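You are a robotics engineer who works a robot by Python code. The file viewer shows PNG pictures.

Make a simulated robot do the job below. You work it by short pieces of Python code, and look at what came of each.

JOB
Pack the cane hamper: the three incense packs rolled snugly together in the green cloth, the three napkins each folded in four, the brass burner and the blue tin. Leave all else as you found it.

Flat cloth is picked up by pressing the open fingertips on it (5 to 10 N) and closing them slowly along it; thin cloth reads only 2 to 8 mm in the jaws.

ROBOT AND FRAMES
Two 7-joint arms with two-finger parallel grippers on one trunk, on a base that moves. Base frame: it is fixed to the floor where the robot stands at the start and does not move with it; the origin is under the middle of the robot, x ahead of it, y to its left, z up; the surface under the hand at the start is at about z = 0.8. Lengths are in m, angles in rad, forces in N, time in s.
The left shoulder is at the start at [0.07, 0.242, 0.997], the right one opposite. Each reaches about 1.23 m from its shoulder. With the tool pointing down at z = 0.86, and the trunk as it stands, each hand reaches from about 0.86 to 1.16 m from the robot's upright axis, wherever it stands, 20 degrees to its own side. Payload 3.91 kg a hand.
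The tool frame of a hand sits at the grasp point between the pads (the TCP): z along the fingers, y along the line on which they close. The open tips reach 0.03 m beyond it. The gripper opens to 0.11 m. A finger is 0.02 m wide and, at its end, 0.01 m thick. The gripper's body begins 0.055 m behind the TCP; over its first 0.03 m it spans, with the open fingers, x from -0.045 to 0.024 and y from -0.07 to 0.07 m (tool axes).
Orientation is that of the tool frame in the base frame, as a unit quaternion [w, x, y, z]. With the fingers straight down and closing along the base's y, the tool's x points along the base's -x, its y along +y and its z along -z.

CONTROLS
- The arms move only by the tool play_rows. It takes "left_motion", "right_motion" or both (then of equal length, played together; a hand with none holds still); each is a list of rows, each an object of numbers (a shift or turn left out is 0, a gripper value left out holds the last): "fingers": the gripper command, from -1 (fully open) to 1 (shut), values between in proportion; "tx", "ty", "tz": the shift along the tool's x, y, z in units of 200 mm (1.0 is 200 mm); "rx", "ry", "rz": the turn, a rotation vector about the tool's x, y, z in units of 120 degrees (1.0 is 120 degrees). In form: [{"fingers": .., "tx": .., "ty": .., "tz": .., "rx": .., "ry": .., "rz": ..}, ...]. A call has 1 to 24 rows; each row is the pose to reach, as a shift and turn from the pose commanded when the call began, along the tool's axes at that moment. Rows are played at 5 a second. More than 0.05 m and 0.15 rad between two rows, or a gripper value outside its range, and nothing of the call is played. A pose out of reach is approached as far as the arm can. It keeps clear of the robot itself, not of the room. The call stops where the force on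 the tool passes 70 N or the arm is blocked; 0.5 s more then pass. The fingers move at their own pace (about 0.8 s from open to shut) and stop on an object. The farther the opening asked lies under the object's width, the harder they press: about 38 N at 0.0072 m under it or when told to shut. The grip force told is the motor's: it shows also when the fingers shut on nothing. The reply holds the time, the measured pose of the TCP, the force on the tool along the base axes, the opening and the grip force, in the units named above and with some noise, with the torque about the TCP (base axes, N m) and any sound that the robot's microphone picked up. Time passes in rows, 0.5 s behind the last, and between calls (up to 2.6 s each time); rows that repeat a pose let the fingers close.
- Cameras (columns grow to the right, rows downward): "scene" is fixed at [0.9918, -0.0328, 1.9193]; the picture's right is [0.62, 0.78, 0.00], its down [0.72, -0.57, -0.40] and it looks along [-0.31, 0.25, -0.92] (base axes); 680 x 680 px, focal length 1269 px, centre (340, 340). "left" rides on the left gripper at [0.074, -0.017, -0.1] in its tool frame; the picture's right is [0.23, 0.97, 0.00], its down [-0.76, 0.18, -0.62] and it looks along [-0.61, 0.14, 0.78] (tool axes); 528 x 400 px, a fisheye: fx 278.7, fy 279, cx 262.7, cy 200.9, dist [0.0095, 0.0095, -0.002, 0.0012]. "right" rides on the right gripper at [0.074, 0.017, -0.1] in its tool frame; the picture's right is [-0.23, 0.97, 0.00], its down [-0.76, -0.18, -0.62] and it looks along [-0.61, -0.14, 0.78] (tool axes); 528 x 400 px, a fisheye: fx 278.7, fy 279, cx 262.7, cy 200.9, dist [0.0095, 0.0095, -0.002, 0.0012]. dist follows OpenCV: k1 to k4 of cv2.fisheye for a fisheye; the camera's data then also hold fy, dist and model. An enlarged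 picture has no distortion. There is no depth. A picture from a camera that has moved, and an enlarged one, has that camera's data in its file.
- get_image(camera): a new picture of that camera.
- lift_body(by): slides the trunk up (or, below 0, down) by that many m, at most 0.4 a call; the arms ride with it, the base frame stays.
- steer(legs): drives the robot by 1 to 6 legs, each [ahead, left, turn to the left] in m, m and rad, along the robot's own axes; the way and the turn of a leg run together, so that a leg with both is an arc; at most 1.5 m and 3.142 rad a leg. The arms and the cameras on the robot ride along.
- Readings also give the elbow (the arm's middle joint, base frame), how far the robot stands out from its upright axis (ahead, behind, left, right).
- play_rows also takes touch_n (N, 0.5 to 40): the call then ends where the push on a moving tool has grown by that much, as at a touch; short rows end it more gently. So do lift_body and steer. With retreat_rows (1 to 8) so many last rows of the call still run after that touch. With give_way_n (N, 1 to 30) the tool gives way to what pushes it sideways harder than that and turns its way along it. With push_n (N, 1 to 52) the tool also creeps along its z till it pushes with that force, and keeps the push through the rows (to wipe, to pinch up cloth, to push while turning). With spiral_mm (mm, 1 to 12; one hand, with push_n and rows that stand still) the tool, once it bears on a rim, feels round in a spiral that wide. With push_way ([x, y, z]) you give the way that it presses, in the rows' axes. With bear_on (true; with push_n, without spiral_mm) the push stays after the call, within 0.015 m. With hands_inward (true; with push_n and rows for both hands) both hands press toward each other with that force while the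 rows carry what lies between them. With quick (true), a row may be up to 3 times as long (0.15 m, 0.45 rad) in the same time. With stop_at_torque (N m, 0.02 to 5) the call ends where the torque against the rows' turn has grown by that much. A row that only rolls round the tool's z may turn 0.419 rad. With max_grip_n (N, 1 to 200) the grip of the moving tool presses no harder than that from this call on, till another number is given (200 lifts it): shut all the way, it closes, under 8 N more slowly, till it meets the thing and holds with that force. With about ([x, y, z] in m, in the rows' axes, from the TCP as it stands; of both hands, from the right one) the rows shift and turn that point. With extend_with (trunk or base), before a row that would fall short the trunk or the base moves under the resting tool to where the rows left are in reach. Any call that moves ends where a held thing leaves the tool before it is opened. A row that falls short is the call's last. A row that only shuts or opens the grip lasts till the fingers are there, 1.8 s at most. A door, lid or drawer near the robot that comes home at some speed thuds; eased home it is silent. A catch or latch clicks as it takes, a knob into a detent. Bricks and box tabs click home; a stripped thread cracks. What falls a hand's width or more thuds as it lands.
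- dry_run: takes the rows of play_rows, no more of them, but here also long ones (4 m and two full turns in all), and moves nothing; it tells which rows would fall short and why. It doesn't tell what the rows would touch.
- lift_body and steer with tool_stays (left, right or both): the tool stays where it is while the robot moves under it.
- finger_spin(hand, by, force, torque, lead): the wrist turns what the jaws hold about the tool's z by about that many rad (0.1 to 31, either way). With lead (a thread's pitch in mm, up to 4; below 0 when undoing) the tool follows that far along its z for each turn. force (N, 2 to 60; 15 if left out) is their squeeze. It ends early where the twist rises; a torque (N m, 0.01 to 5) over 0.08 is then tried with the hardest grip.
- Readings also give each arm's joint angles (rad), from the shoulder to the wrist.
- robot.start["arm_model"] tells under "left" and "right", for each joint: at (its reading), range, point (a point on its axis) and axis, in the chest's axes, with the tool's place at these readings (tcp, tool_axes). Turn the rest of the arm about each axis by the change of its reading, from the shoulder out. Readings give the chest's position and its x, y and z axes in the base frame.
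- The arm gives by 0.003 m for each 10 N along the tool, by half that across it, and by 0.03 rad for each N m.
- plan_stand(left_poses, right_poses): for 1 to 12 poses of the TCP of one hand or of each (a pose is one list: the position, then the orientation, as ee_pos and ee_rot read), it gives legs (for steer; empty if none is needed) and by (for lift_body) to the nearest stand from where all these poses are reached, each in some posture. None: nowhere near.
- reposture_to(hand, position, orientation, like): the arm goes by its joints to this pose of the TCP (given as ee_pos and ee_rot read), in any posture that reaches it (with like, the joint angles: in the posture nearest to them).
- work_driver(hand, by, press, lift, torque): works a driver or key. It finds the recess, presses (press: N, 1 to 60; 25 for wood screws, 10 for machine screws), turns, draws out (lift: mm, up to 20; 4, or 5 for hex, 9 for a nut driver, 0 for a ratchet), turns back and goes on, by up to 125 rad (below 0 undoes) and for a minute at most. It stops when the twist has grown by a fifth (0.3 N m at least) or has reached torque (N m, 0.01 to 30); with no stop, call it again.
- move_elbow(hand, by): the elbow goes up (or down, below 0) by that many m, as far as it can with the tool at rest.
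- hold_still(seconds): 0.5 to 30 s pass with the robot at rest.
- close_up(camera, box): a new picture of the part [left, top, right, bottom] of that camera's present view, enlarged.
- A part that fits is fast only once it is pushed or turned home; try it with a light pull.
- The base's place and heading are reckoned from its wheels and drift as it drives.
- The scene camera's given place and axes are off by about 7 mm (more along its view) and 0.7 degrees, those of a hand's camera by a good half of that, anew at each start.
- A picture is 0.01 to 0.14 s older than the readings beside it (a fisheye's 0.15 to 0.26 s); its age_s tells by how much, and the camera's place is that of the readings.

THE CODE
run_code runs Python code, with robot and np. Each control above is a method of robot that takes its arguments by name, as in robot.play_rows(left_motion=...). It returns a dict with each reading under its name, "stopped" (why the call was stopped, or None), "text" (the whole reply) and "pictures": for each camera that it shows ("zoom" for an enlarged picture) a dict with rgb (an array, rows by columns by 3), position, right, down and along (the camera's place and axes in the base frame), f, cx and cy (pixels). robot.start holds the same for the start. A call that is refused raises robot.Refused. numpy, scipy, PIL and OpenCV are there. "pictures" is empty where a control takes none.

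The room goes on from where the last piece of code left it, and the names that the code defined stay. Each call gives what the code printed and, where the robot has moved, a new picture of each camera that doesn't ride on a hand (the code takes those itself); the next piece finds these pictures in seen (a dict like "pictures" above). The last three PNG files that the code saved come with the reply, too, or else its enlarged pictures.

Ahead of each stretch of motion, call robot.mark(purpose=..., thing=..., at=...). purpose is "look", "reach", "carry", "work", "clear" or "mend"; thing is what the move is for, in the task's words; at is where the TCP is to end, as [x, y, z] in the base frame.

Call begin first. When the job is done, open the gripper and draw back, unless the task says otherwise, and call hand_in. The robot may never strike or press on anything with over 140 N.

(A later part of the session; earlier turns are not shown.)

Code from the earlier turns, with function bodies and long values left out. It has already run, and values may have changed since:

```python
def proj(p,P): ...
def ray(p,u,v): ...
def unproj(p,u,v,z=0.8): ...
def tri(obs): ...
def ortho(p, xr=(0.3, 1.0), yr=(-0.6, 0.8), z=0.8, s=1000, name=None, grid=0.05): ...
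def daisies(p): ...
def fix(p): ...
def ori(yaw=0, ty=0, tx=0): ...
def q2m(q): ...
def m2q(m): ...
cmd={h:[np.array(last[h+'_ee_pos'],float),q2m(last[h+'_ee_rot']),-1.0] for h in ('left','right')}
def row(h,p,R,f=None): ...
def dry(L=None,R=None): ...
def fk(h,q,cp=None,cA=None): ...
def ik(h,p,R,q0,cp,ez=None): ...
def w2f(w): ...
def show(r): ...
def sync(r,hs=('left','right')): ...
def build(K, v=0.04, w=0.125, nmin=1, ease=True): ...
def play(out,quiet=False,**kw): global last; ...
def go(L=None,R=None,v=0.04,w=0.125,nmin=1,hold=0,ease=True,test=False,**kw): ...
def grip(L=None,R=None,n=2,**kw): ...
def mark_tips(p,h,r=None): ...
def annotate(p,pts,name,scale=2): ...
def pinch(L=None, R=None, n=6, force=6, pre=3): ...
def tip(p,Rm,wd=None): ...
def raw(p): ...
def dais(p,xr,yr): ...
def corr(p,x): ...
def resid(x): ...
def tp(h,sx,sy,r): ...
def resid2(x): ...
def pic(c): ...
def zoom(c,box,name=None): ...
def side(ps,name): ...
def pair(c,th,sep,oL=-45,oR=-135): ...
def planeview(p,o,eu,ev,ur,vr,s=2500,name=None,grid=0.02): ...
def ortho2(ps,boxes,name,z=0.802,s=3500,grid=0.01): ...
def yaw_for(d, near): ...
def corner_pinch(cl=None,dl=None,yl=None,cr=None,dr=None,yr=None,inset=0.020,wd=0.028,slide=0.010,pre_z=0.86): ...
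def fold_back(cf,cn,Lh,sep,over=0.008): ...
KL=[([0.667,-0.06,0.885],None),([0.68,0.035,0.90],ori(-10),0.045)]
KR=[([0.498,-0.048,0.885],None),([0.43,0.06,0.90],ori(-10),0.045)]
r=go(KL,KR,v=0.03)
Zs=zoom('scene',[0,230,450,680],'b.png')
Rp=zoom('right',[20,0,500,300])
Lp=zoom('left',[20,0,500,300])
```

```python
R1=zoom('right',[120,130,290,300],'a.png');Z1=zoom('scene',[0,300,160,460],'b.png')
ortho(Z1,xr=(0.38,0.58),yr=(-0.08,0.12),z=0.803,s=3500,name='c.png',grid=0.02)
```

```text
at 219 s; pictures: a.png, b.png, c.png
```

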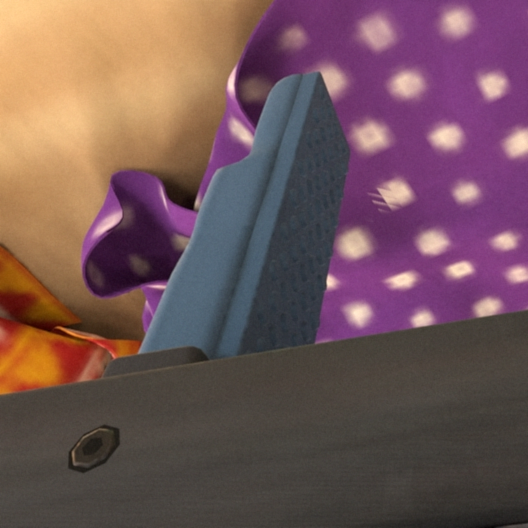

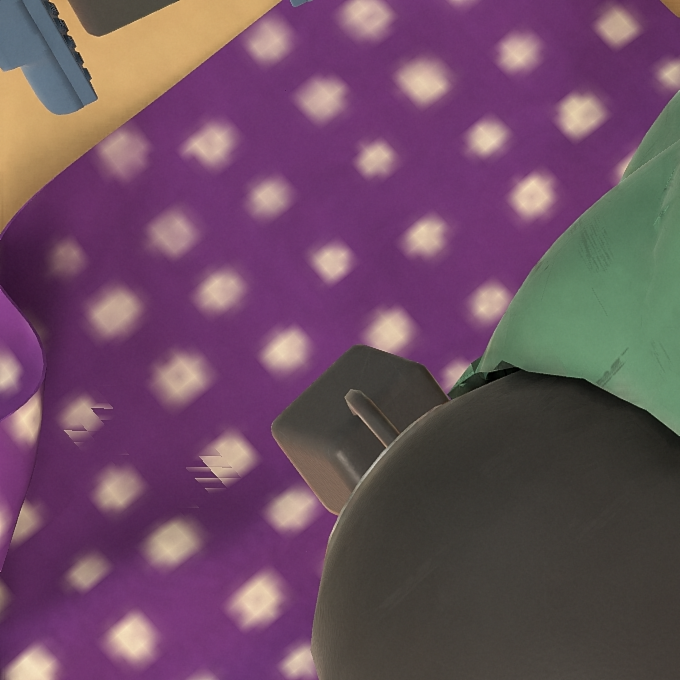

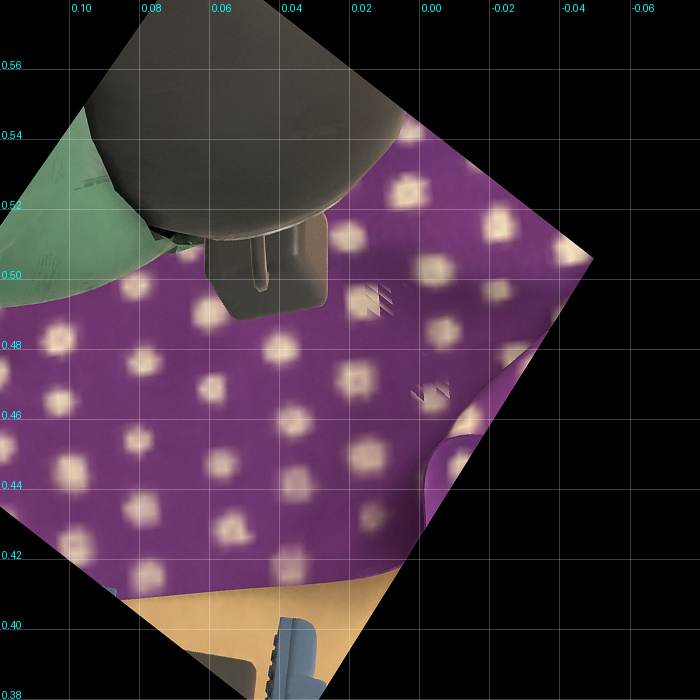

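```python
robot.mark(purpose='reach',thing='purple napkin, middle line',at=[0.678,0.0145,0.832])
KL=[([0.678,0.02,0.87],ori(1.5),0.044),([0.678,0.0145,0.845],None),([0.678,0.0145,0.8345],None)]
KR=[([0.432,0.036,0.87],ori(1.5),0.044),([0.432,0.034,0.838],None),([0.432,0.006,0.8355],None)]
r=go(KL,KR,v=[0.025,0.02,0.008],quiet=True)
Ra=zoom('right',[120,100,400,300]);La=zoom('left',[120,100,400,300])
robot.mark(purpose='work',thing='purple napkin',at=[0.70,0.20,1.01])
r=pinch([0,0,0],[0,0,0],n=7)
ks=[pair([0.555,0.015,0.88],1.5,0.245,0,0),pair([0.565,0.08,0.99],1,0.245,0,0),pair([0.575,0.20,1.015],0,0.245,0,0)]
r=go([k[0] for k in ks],[k[1] for k in ks],v=[0.02,0.03,0.03]);sync(r)
Zs=zoom('scene',[60,150,460,550],'b.png');Rp=zoom('right',[100,0,430,290]);Lp=zoom('left',[100,0,430,290]);side([Lp,Rp],'c.png');side([La,Ra],'a.png')
```

```text
t=224.4 stop=None
 l p=[0.678  0.0141 0.8317] F=[ 0.9 -0.1  6.2] w=0.002 g=37.1 err=[ 0.  -0.4 -2.8] a=0.5 q=[ 1.13  0.5  -1.68  1.74  1.11 -1.32  1.34]
 r p=[0.432  0.0052 0.8311] F=[ 0.5 -0.4  5.4] w=0.002 g=38.2 err=[ 0.  -0.8 -4.4] a=0.1 q=[ 1.42  0.34 -2.25  2.16 -2.16  1.09 -1.15]
t=227.5 stop=None
 l p=[0.6988 0.1989 1.0137] F=[0.2 0.  0.3] w=0.002 g=36.9 err=[ 1.3 -1.1 -1.3] a=0.6 q=[ 1.31  0.85 -1.57  1.96  1.33 -1.47  1.13]
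 r p=[0.4517 0.1998 1.0139] F=[-0.4  0.   0. ] w=0.002 g=38.3 err=[-0.8 -0.2 -1.1] a=0.2 q=[ 1.6   0.06 -1.94  2.07 -1.74  1.23 -1.11]
at 229 s; pictures: scene, b.png, c.png, a.png
```

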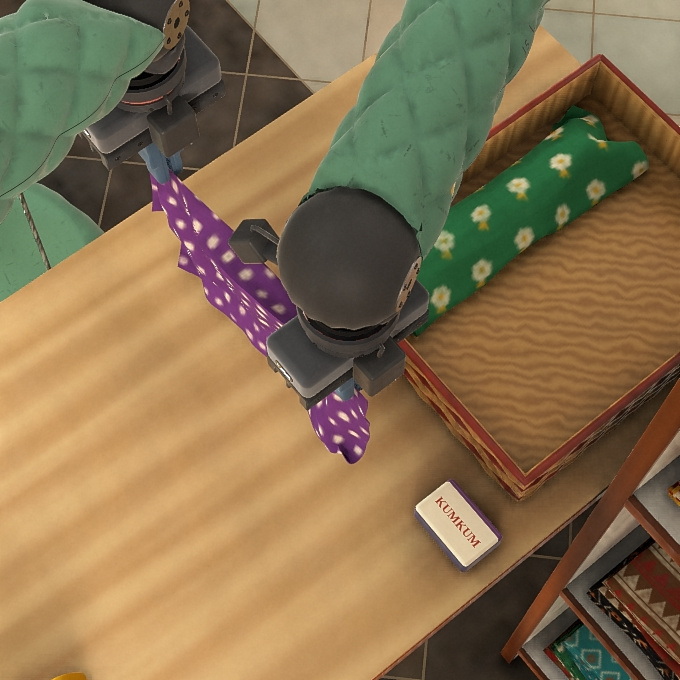

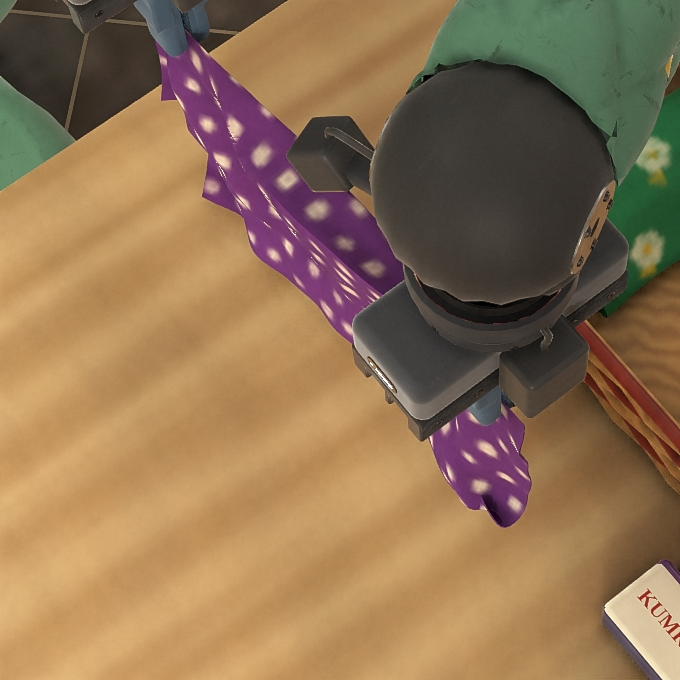

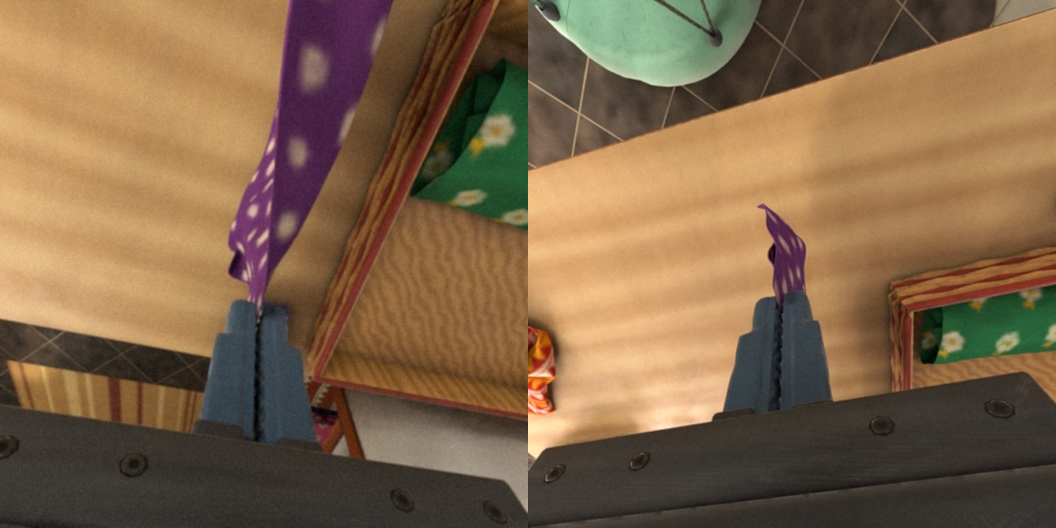

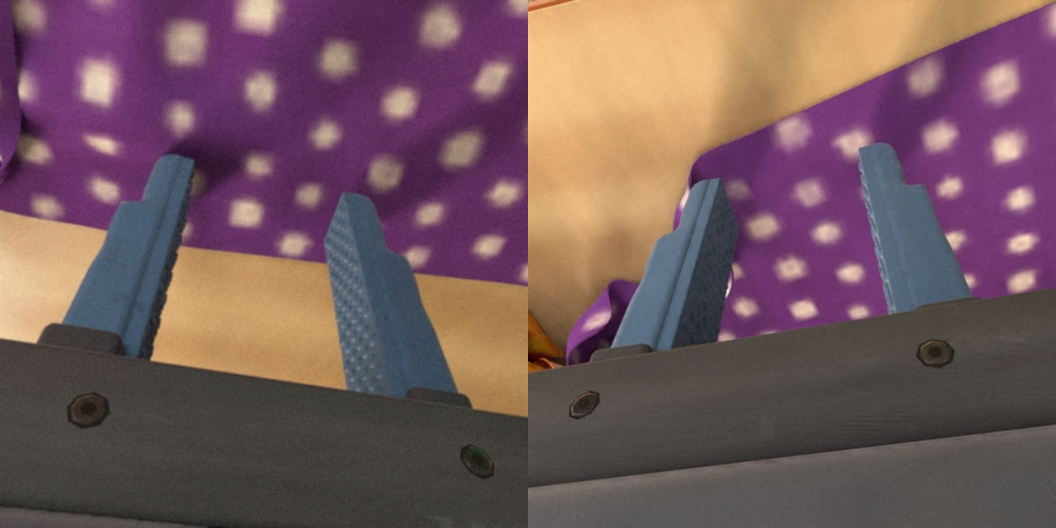

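```python
def pairT(c,th,sep,tx=0):
    u=np.array([np.cos(np.radians(th)),np.sin(np.radians(th)),0]);c=np.array(c,float)
    return tip(c+u*sep/2,ori(th,0,tx)),tip(c-u*sep/2,ori(th,0,tx))
ks=[pairT([0.575,0.03,0.975],0,0.25),pairT([0.575,0.025,0.945],0,0.25),pairT([0.575,0.11,0.875],0,0.25,-8),pairT([0.575,0.19,0.825],0,0.25,-15),pairT([0.575,0.20,0.811],0,0.25,-15)]
robot.mark(purpose='work',thing='purple napkin',at=list(ks[-1][0][0]))
r=go([k[0] for k in ks],[k[1] for k in ks],v=[0.035,0.015,0.022,0.022,0.01])
Zs=zoom('scene',[20,200,420,600],'b.png');Rp=zoom('right',[100,0,430,290]);Lp=zoom('left',[100,0,430,290]);side([Lp,Rp],'c.png')
ortho(Zs,xr=(0.38,0.78),yr=(0.0,0.30),z=0.804,s=2200,name='a.png',grid=0.02)
```

```text
t=233.9 stop=None
 l p=[0.7004 0.2082 0.8394] F=[ 0.3 -0.5  0. ] w=0.002 g=37.8 err=[ 0.4  0.4 -0.6] a=0.5 q=[ 1.06  0.86 -1.57  1.79  1.31 -1.05  0.92]
 r p=[0.45   0.2081 0.8391] F=[-0.1 -0.2  0.2] w=0.002 g=37.8 err=[ 0.   0.3 -0.9] a=0.1 q=[ 1.41 -0.1  -2.13  1.79 -1.78  1.33 -1.17]
at 234 s; pictures: scene, b.png, c.png, a.png
```

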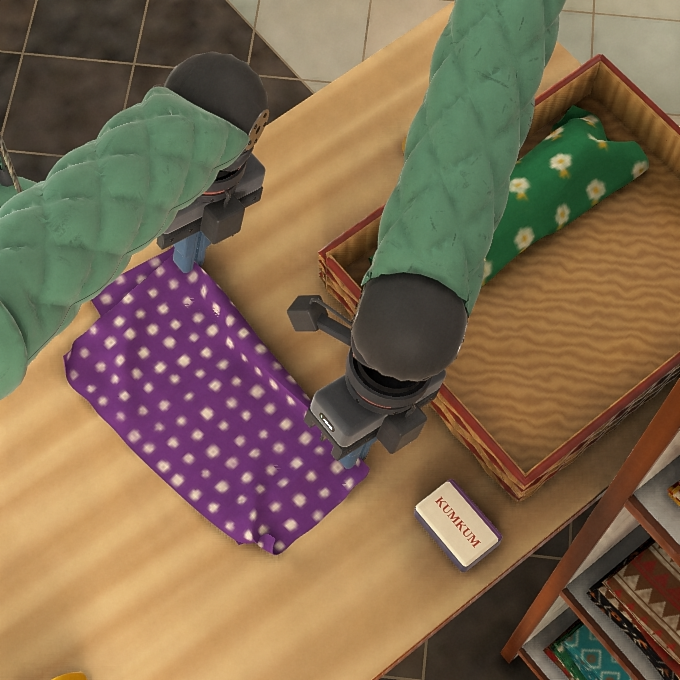

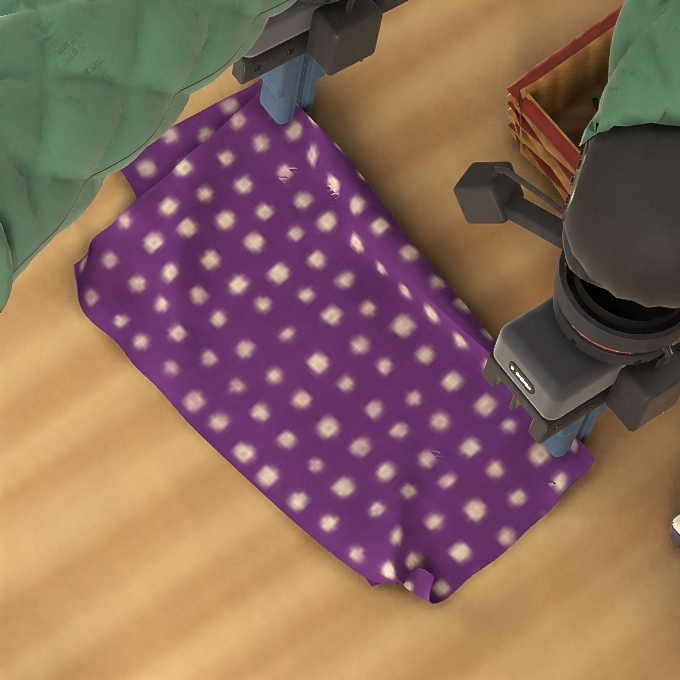

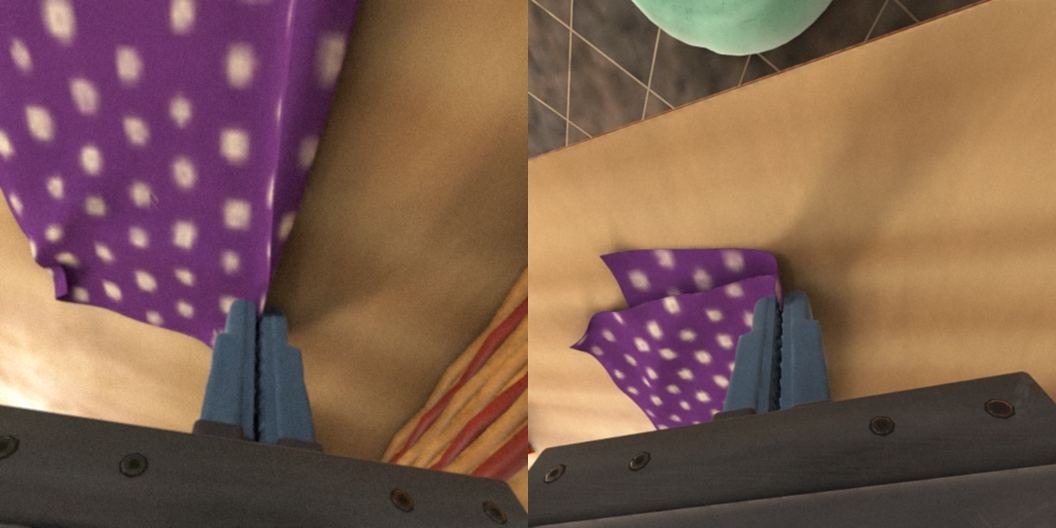

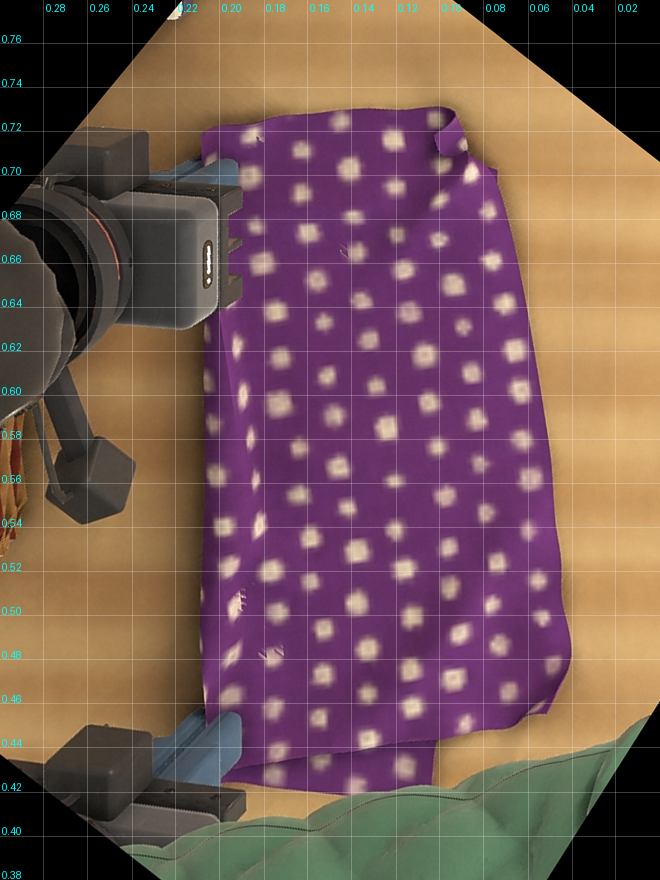

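```python
robot.mark(purpose='clear',thing='purple napkin',at=[0.70,0.21,0.89])
r=grip(0.016,0.016,n=2,quiet=True)
robot.mark(purpose='mend',thing='purple napkin',at=[0.47,0.06,0.88])
KL=[(cmd['left'][0]+[0,0.012,0.04],None),([0.70,0.20,0.92],ori(-30),0.03)]
KR=[(cmd['right'][0]+[0,0.012,0.04],None),([0.465,0.07,0.90],ori(-40),0.028)]
r=go(KL,KR,v=[0.025,0.035]);sync(r)
Zs=zoom('scene',[20,200,420,600],'b.png');Rp=zoom('right',[100,0,430,290]);Lp=zoom('left',[20,0,350,290]);side([Lp,Rp],'c.png')
ortho2([Zs,Lp,Rp],[((0.38,0.78),(0.0,0.26))]*3,'a.png',z=0.804,s=1700,grid=0.02)
```

```text
t=237.6 stop=None
 l p=[0.6999 0.1986 0.9204] F=[0.4 0.1 0.2] w=0.03 g=0.0 err=[-0.1 -1.4  0.4] a=0.5 q=[ 1.24  0.82 -1.65  1.89  1.23 -1.33  0.59]
 r p=[0.4657 0.0684 0.8995] F=[-0.2 -0.1 -0.1] w=0.028 g=0.0 err=[ 0.7 -1.6 -0.5] a=0.3 q=[ 1.44  0.31 -2.07  2.13 -2.    1.2  -0.5 ]
at 238 s; pictures: scene, b.png, c.png, a.png
```

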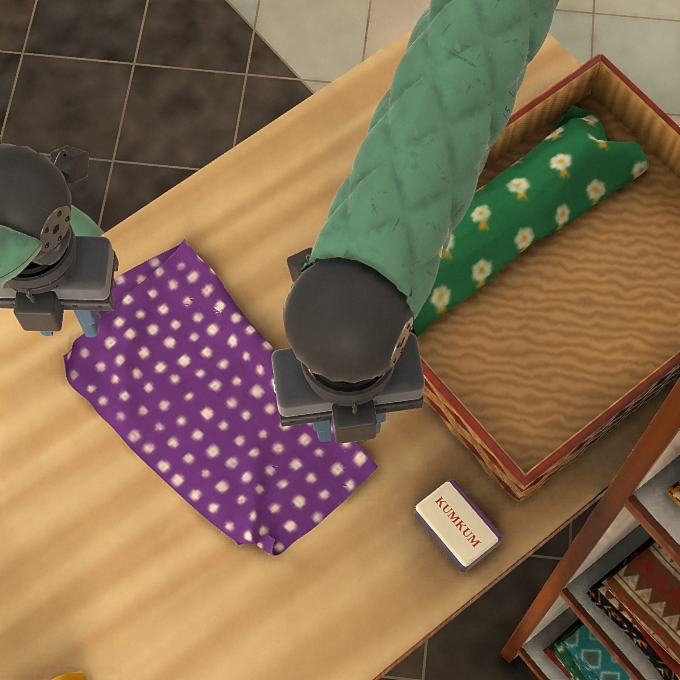

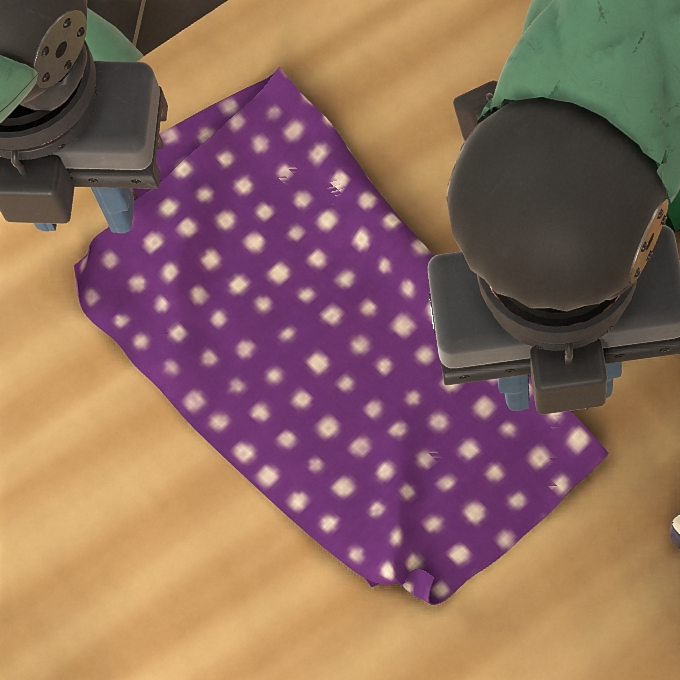

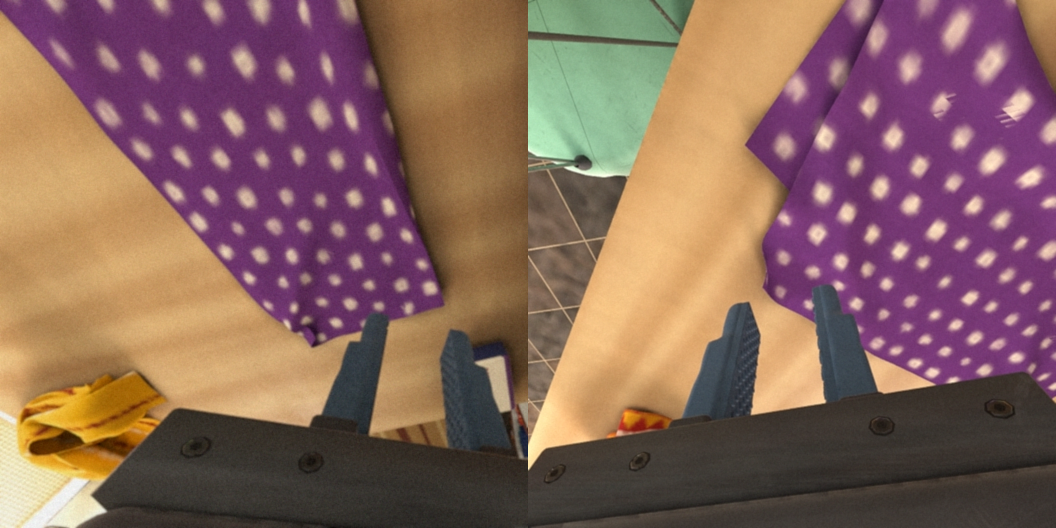

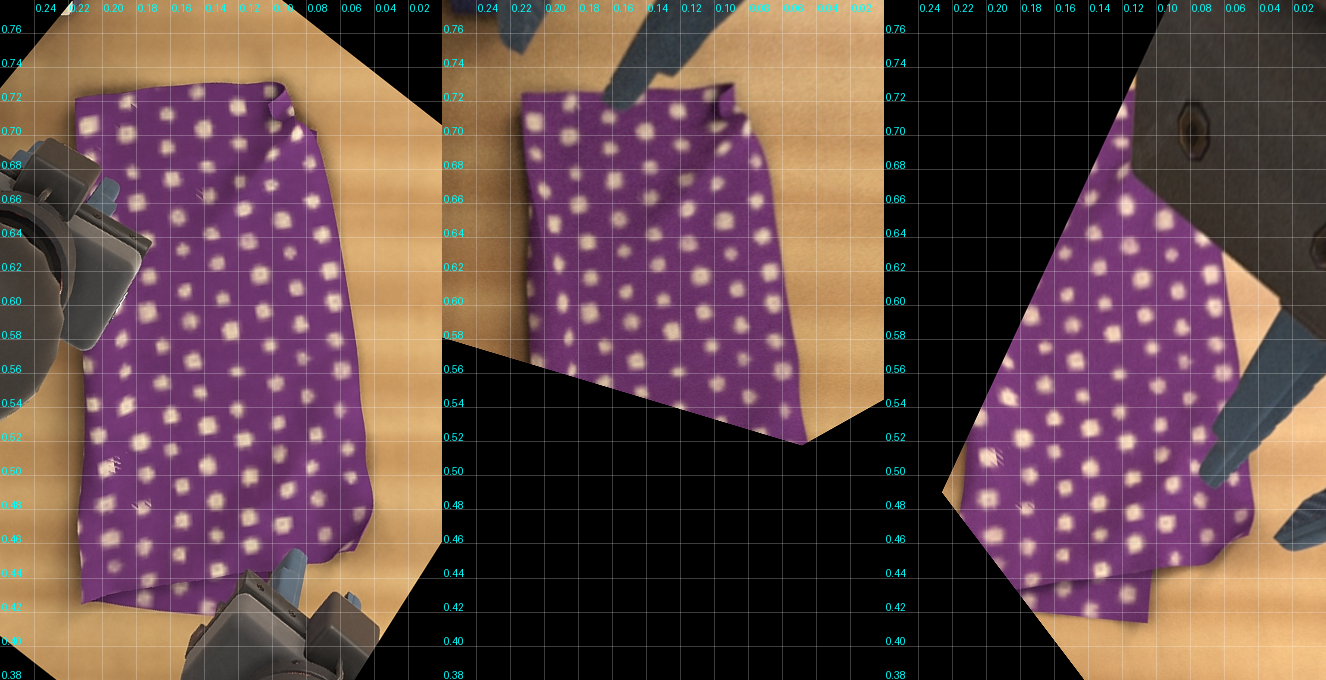

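```python
robot.mark(purpose='mend',thing='purple napkin',at=[0.722,0.108,0.832])
d=np.array([0.62,0.78,0]);pr=np.array([0.455,0.050,0])+0.021*d
r=go([([0.722,0.112,0.87],ori(0),0.036),([0.7225,0.108,0.8345],None)],[(pr+[0,0,0.86],ori(-38),0.028),(pr+[0,0,0.8345],None)],v=[0.03,0.012],quiet=True)
r=pinch([0,0.006,0],0.008*d,n=6)
r=go([([0.72,0.118,0.875],ori(0))],[(cmd['right'][0]+[0,0.005,0.043],ori(-38))],v=0.02);sync(r)
Rp=zoom('right',[100,0,430,290]);Lp=zoom('left',[100,0,430,290]);side([Lp,Rp],'c.png')
```

```text
t=242.7 stop=None
 l p=[0.7227 0.1156 0.8322] F=[ 0.3 -1.2  6.2] w=0.002 g=37.7 err=[ 0.2  1.6 -2.3] a=0.4 q=[ 1.12  0.64 -1.63  1.7   1.15 -1.3   1.13]
 r p=[0.4717 0.0741 0.8315] F=[-0.6 -1.4  5.1] w=0.0013 g=38.0 err=[-1.3  1.5 -3. ] a=0.6 q=[ 1.37  0.27 -2.13  2.03 -2.05  1.14 -0.56]
t=243.6 stop=stopped in row 3 (right hand): the held thing left the tool; the commanded pose is now the measured one
 l p=[0.7204 0.1174 0.859 ] F=[0.6 0.1 0.2] w=0.002 g=37.9 err=[  0.4  -0.6 -16. ] a=0.1 q=[ 1.14  0.65 -1.61  1.74  1.16 -1.34  1.15]
 r p=[0.4712 0.0772 0.8581] F=[-0.5 -0.1 -0.1] w=0.0 g=29.8 err=[ -0.5  -1.9 -16.4] a=0.3 q=[ 1.4   0.27 -2.1   2.06 -2.04  1.17 -0.55]
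at 244 s; pictures: scene, c.png
```

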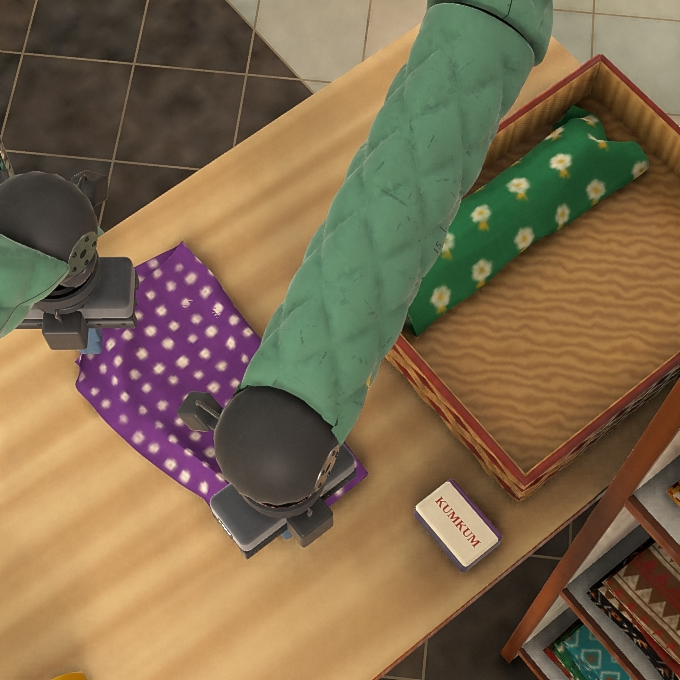

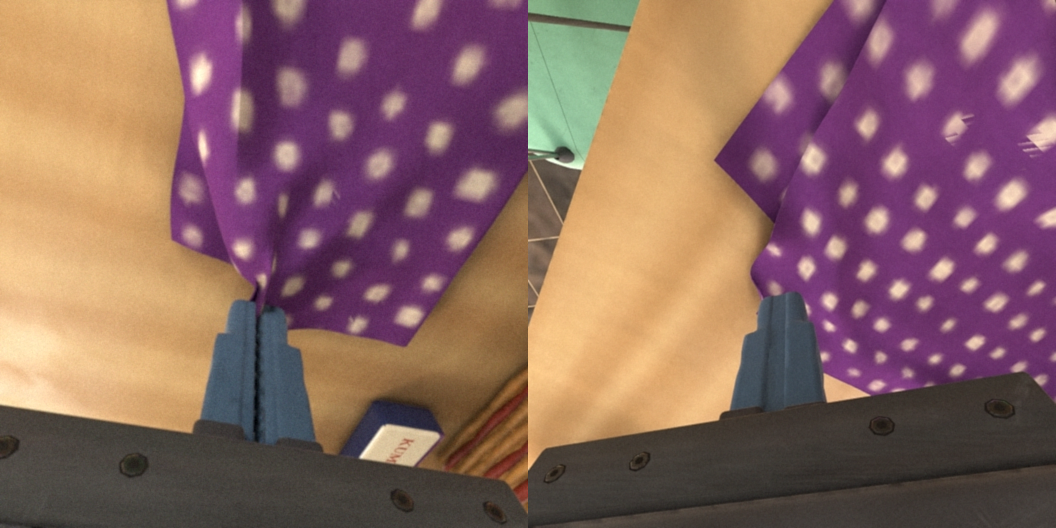

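```python
r=grip(R=0.036,n=2,quiet=True)
Rp=zoom('right',[150,80,380,290],'c.png');Zs=zoom('scene',[20,280,180,440],'b.png')
ortho2([Rp],[((0.40,0.56),(0.0,0.16))],'a.png',z=0.803,s=4000)
```

```text
at 245 s; pictures: scene, c.png, b.png, a.png
```

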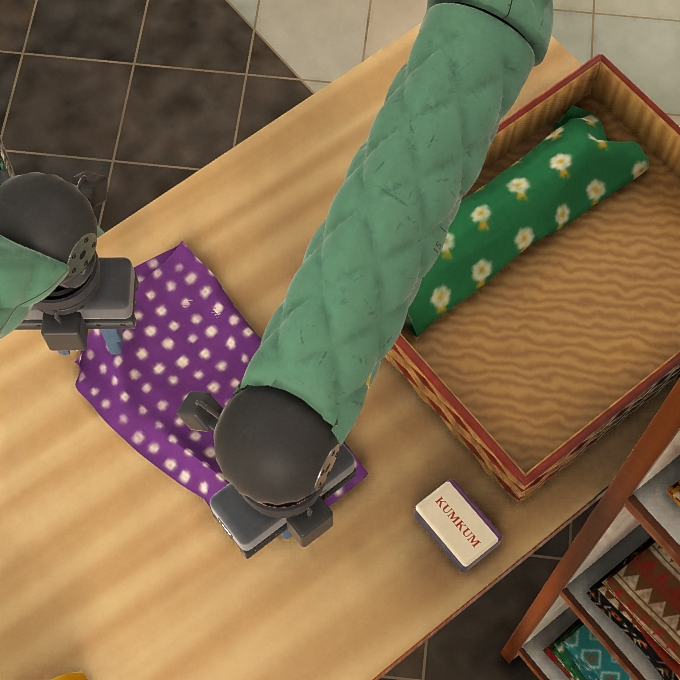

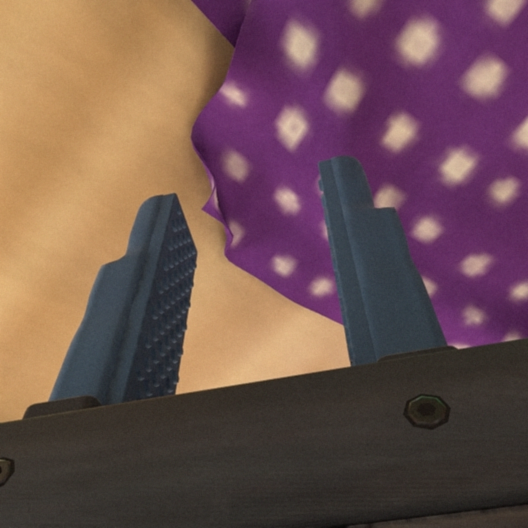

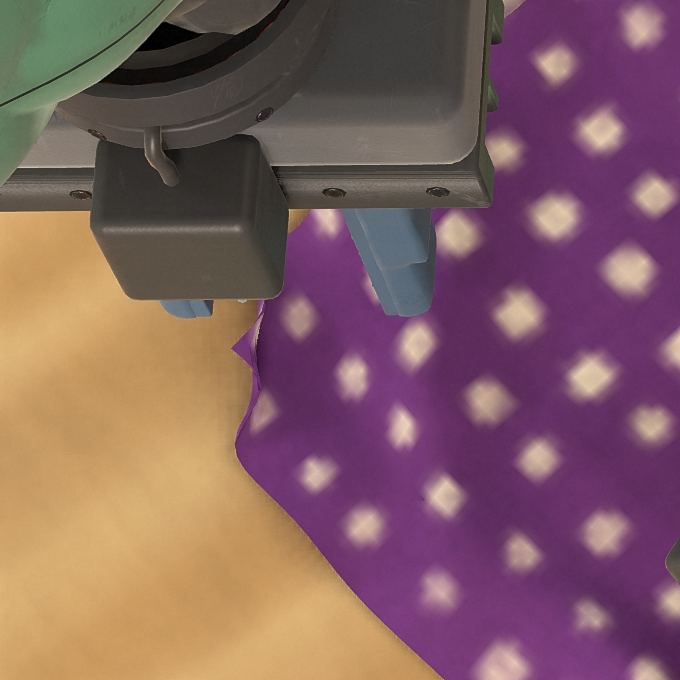

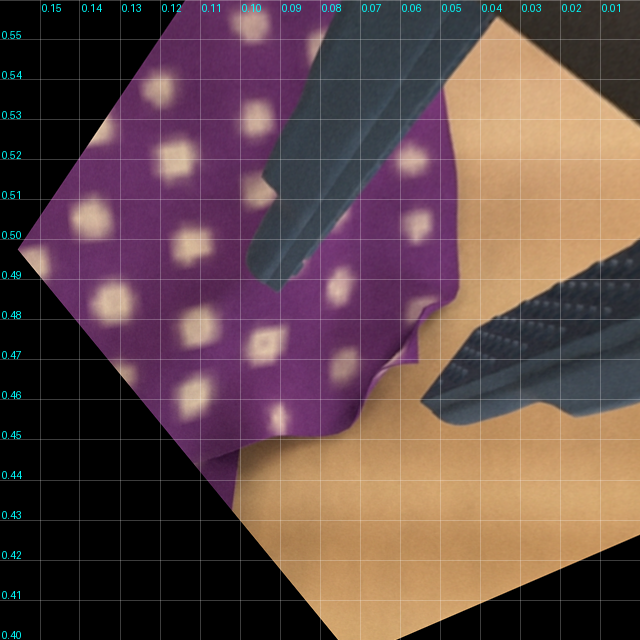

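```python
r=go(R=[([0.481,0.074,0.85],ori(-70),0.034),([0.481,0.074,0.8345],ori(-75))],v=[0.02,0.01],quiet=True)
r=pinch(R=[0.006,0.002,0],n=6)
r=go(R=[(cmd['right'][0]+[0,0.005,0.03],ori(-75))],v=0.02);sync(r)
if not r['stopped'] and r['right_width']>0.001:
    robot.mark(purpose='mend',thing='purple napkin',at=[0.70,0.24,1.14])
    KL=[([0.712,0.18,1.0],ori(-20)),([0.70,0.24,1.14],ori(-35))];KR=[([0.487,0.16,1.0],ori(-60)),([0.478,0.24,1.14],ori(-50))]
    r=go(KL,KR,v=0.035)
Zs=zoom('scene',[60,50,520,510],'b.png');Rp=zoom('right',[100,0,430,290]);Lp=zoom('left',[100,0,430,290]);side([Lp,Rp],'c.png')
```

```text
t=248.9 stop=None
 l p=[0.7208 0.117  0.8586] F=[0.3 0.1 0.4] w=0.002 g=37.9 err=[ 0.4 -0.4 -0.4] a=0.1 q=[ 1.14  0.65 -1.61  1.74  1.16 -1.34  1.15]
 r p=[0.4868 0.076  0.8316] F=[-1.4 -0.9  6. ] w=0.002 g=37.7 err=[-0.2  0.  -2.9] a=0.2 q=[ 1.28  0.32 -2.02  2.   -2.08  1.23  0.  ]
t=250.0 stop=None
 l p=[0.7209 0.1171 0.8588] F=[ 0.3 -0.1  0.6] w=0.002 g=38.4 err=[ 0.5 -0.3 -0.2] a=0.0 q=[ 1.14  0.65 -1.61  1.74  1.16 -1.34  1.15]
 r p=[0.4869 0.0812 0.8598] F=[-0.3  0.1 -0.3] w=0.002 g=38.0 err=[ 0.1  0.2 -1.8] a=0.2 q=[ 1.31  0.32 -1.99  2.04 -2.05  1.26  0.02]
t=253.5 stop=None
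 l p=[0.6995 0.2397 1.1403] F=[0.6 0.2 0.1] w=0.002 g=37.9 err=[-0.5 -0.3  0.3] a=0.2 q=[ 1.44  0.94 -1.49  2.02  1.48 -1.58  0.46]
 r p=[0.4758 0.2394 1.14  ] F=[-0.1 -0.4  0.1] w=0.002 g=38.1 err=[-2.2 -0.6  0. ] a=0.4 q=[ 1.6   0.06 -1.68  2.02 -1.6   1.46 -0.31]
at 254 s; pictures: scene, b.png, c.png
```

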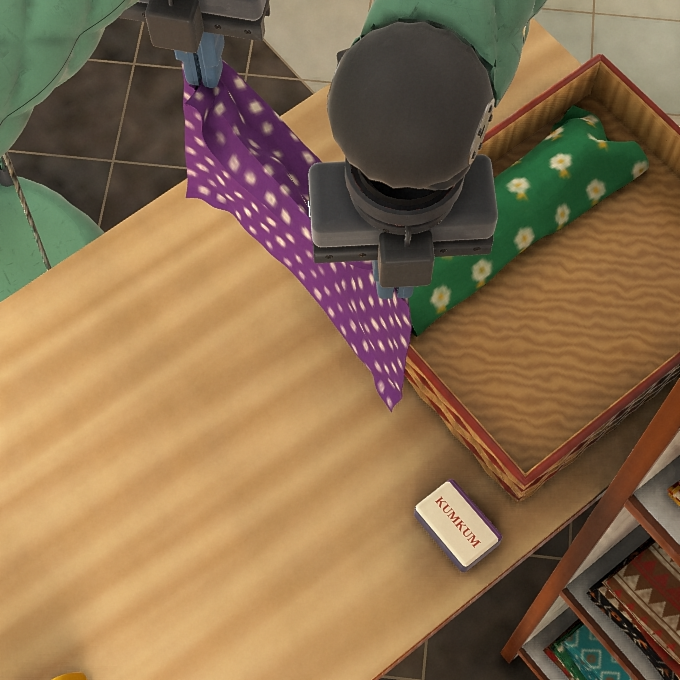

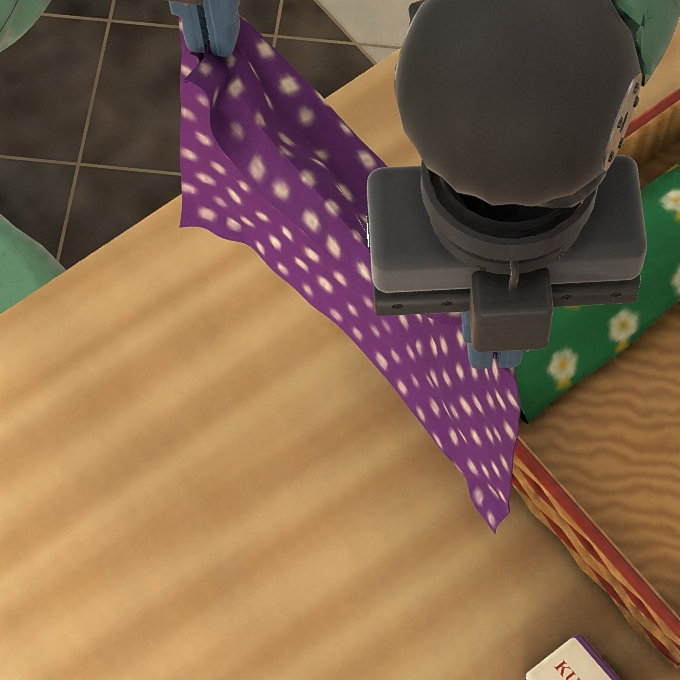

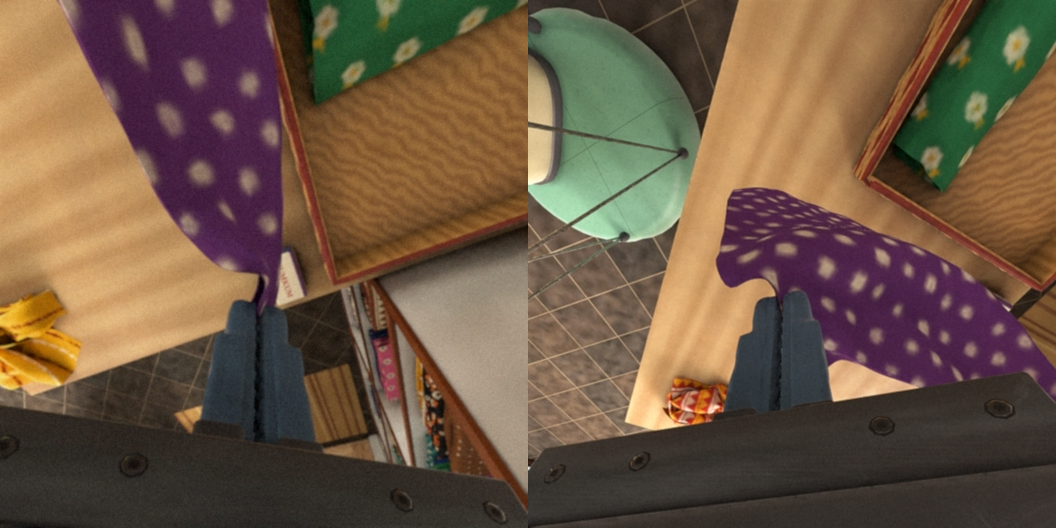

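```python
def flat_lay(xc,sep,y0,y1,yl,yr,ztouch=1.10):
    pts=[(y0,ztouch),(y0-0.03,ztouch-0.035),((y0+y1)/2-0.02,(ztouch+0.84)/2),(y1+0.02,0.865),(y1,0.842)]
    KL=[([xc+sep/2,y,z],ori(yl)) for y,z in pts];KR=[([xc-sep/2,y,z],ori(yr)) for y,z in pts]
    return go(KL,KR,v=[0.02,0.02,0.025,0.025,0.015])
robot.mark(purpose='mend',thing='purple napkin',at=[0.71,-0.045,0.842])
r=flat_lay(0.59,0.236,0.25,-0.045,-25,-50)
r=grip(0.03,0.03,n=2,quiet=True)
robot.mark(purpose='reach',thing='purple napkin, middle line',at=[0.71,0.06,0.832])
KL=[([0.708,-0.04,0.885],None),([0.712,0.06,0.905],ori(0),0.044)]
KR=[([0.472,-0.04,0.885],None),([0.455,0.06,0.905],ori(0),0.044)]
r=go(KL,KR,v=0.03);sync(r)
Zs=zoom('scene',[0,220,460,680],'b.png');Rp=zoom('right',[20,0,500,300]);Lp=zoom('left',[20,0,500,300])
ortho2([Zs,Lp,Rp],[((0.38,0.78),(-0.1,0.24))]*3,'a.png',s=1500,grid=0.02)
```

```text
t=259.4 stop=None
 l p=[ 0.7077 -0.0447  0.8415] F=[0.4 0.2 1.4] w=0.002 g=37.3 err=[-0.3  0.3 -0.5] a=0.2 q=[ 1.15  0.39 -1.66  1.63  1.15 -1.35  0.87]
 r p=[ 0.4728 -0.0453  0.8413] F=[ 0.  -0.1  0.1] w=0.002 g=38.0 err=[ 0.8 -0.3 -0.7] a=0.4 q=[ 1.35  0.53 -2.12  2.17 -2.15  1.17 -0.45]
t=263.8 stop=None
 l p=[0.7117 0.0608 0.9052] F=[0.4 0.1 0.5] w=0.043 g=0.0 err=[-0.3  0.8  0.2] a=0.2 q=[ 1.17  0.59 -1.58  1.78  1.18 -1.42  1.23]
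 r p=[0.4556 0.0601 0.9045] F=[ 0.  -0.3  0.1] w=0.044 g=0.1 err=[ 0.6  0.1 -0.5] a=0.3 q=[ 1.51  0.28 -2.14  2.17 -1.99  1.14 -1.14]
at 264 s; pictures: scene, b.png, a.png
```

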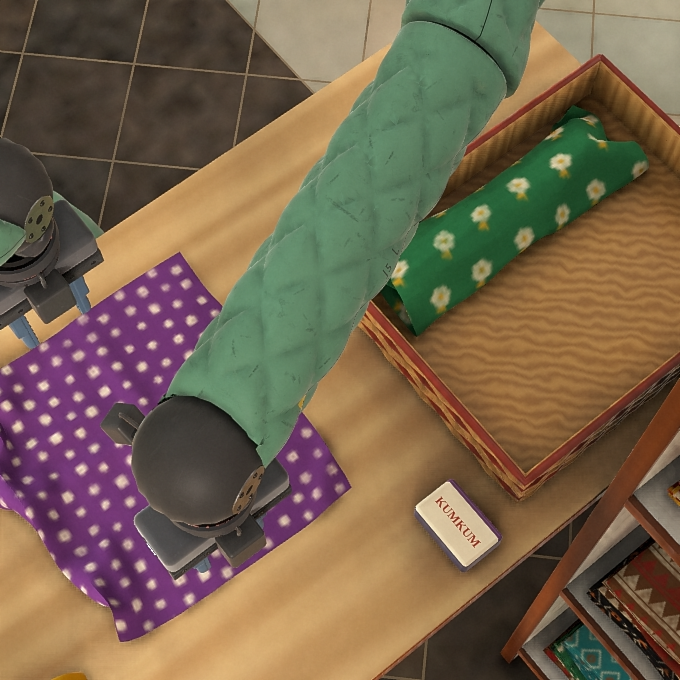

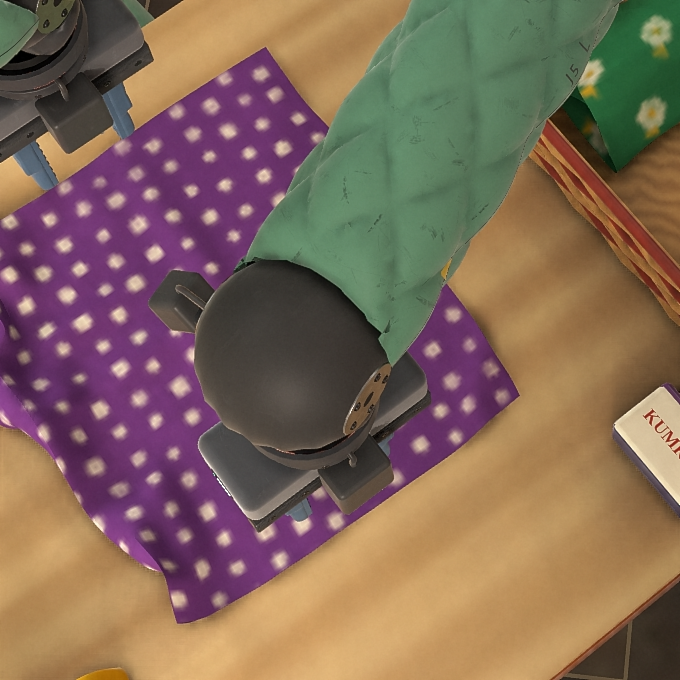

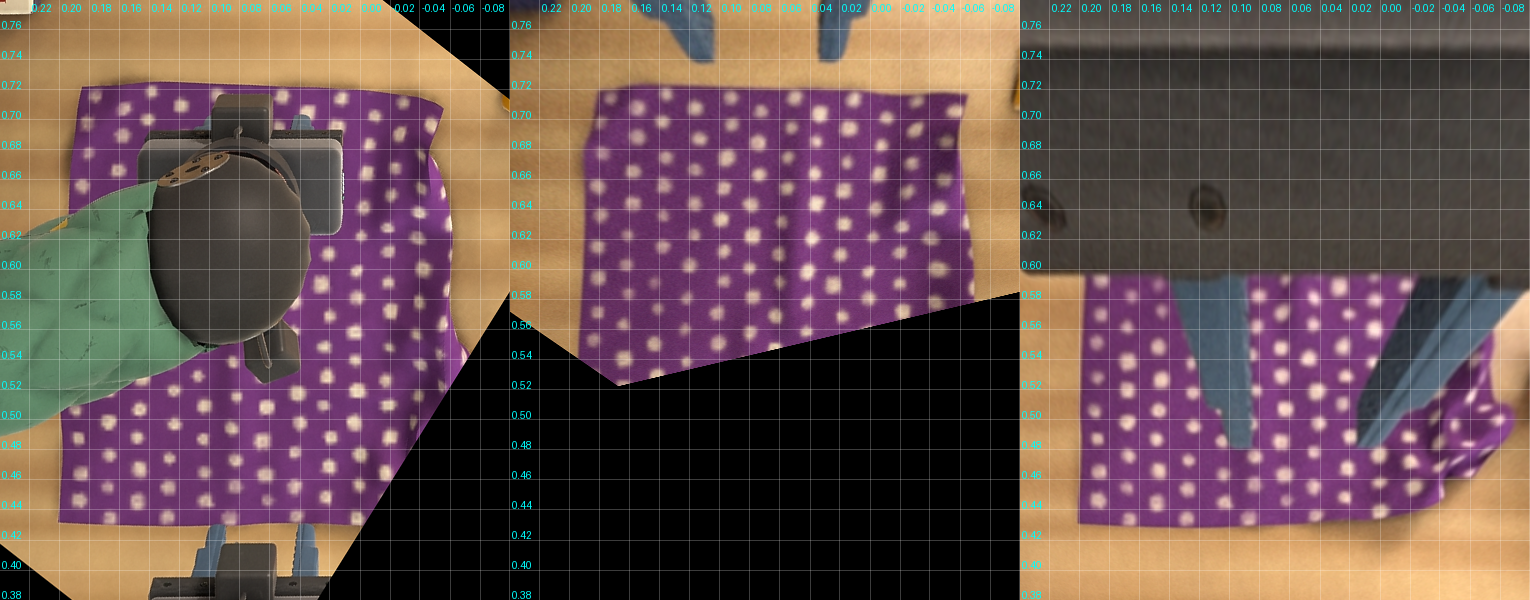

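```python
def mid_pinch(pl,pr,yaw,wd=0.044,n=7,tl=0,tr=0):
    Rl=ori(yaw,0,tl);Rr=ori(yaw,0,tr)
    go([([pl[0],pl[1],0.86],Rl,wd),([pl[0],pl[1],0.8345],None)],[([pr[0],pr[1],0.86],Rr,wd),([pr[0],pr[1],0.8345],None)],v=[0.025,0.012],quiet=True)
    return pinch([0,0,0],[0,0,0],n=n)
r=mid_pinch((0.704,0.0435),(0.448,0.0555),-3)
robot.mark(purpose='work',thing='purple napkin',at=[0.70,0.04,1.0])
ks=[pair([0.576,0.05,0.88],-3,0.257,0,0),pair([0.576,0.04,1.0],0,0.26,0,0)]
r=go([k[0] for k in ks],[k[1] for k in ks],v=[0.02,0.03]);sync(r)
Zs=zoom('scene',[0,230,400,630],'b.png');Rp=zoom('right',[100,0,430,290]);Lp=zoom('left',[100,0,430,290]);side([Lp,Rp],'c.png')
```

```text
t=269.9 stop=None
 l p=[0.7043 0.0431 0.8318] F=[ 0.8 -0.6  6.1] w=0.002 g=37.9 err=[ 0.3 -0.4 -2.7] a=0.4 q=[ 1.1   0.53 -1.62  1.7   1.11 -1.34  1.19]
 r p=[0.4481 0.0552 0.8311] F=[-1.2 -0.7  6.7] w=0.002 g=38.0 err=[ 0.1 -0.3 -3.4] a=0.3 q=[ 1.41  0.27 -2.2   2.08 -2.09  1.1  -1.1 ]
t=272.6 stop=None
 l p=[0.7067 0.0398 0.9975] F=[ 0.6 -0.1  0.3] w=0.002 g=37.7 err=[ 0.7 -0.2 -2.5] a=0.6 q=[ 1.25  0.58 -1.52  1.86  1.28 -1.52  1.28]
 r p=[0.4448 0.0391 0.9985] F=[-0.2 -0.2 -0.1] w=0.002 g=37.7 err=[-1.2 -0.9 -1.5] a=0.3 q=[ 1.63  0.35 -2.06  2.3  -1.87  1.19 -1.14]
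at 273 s; pictures: scene, b.png, c.png
```

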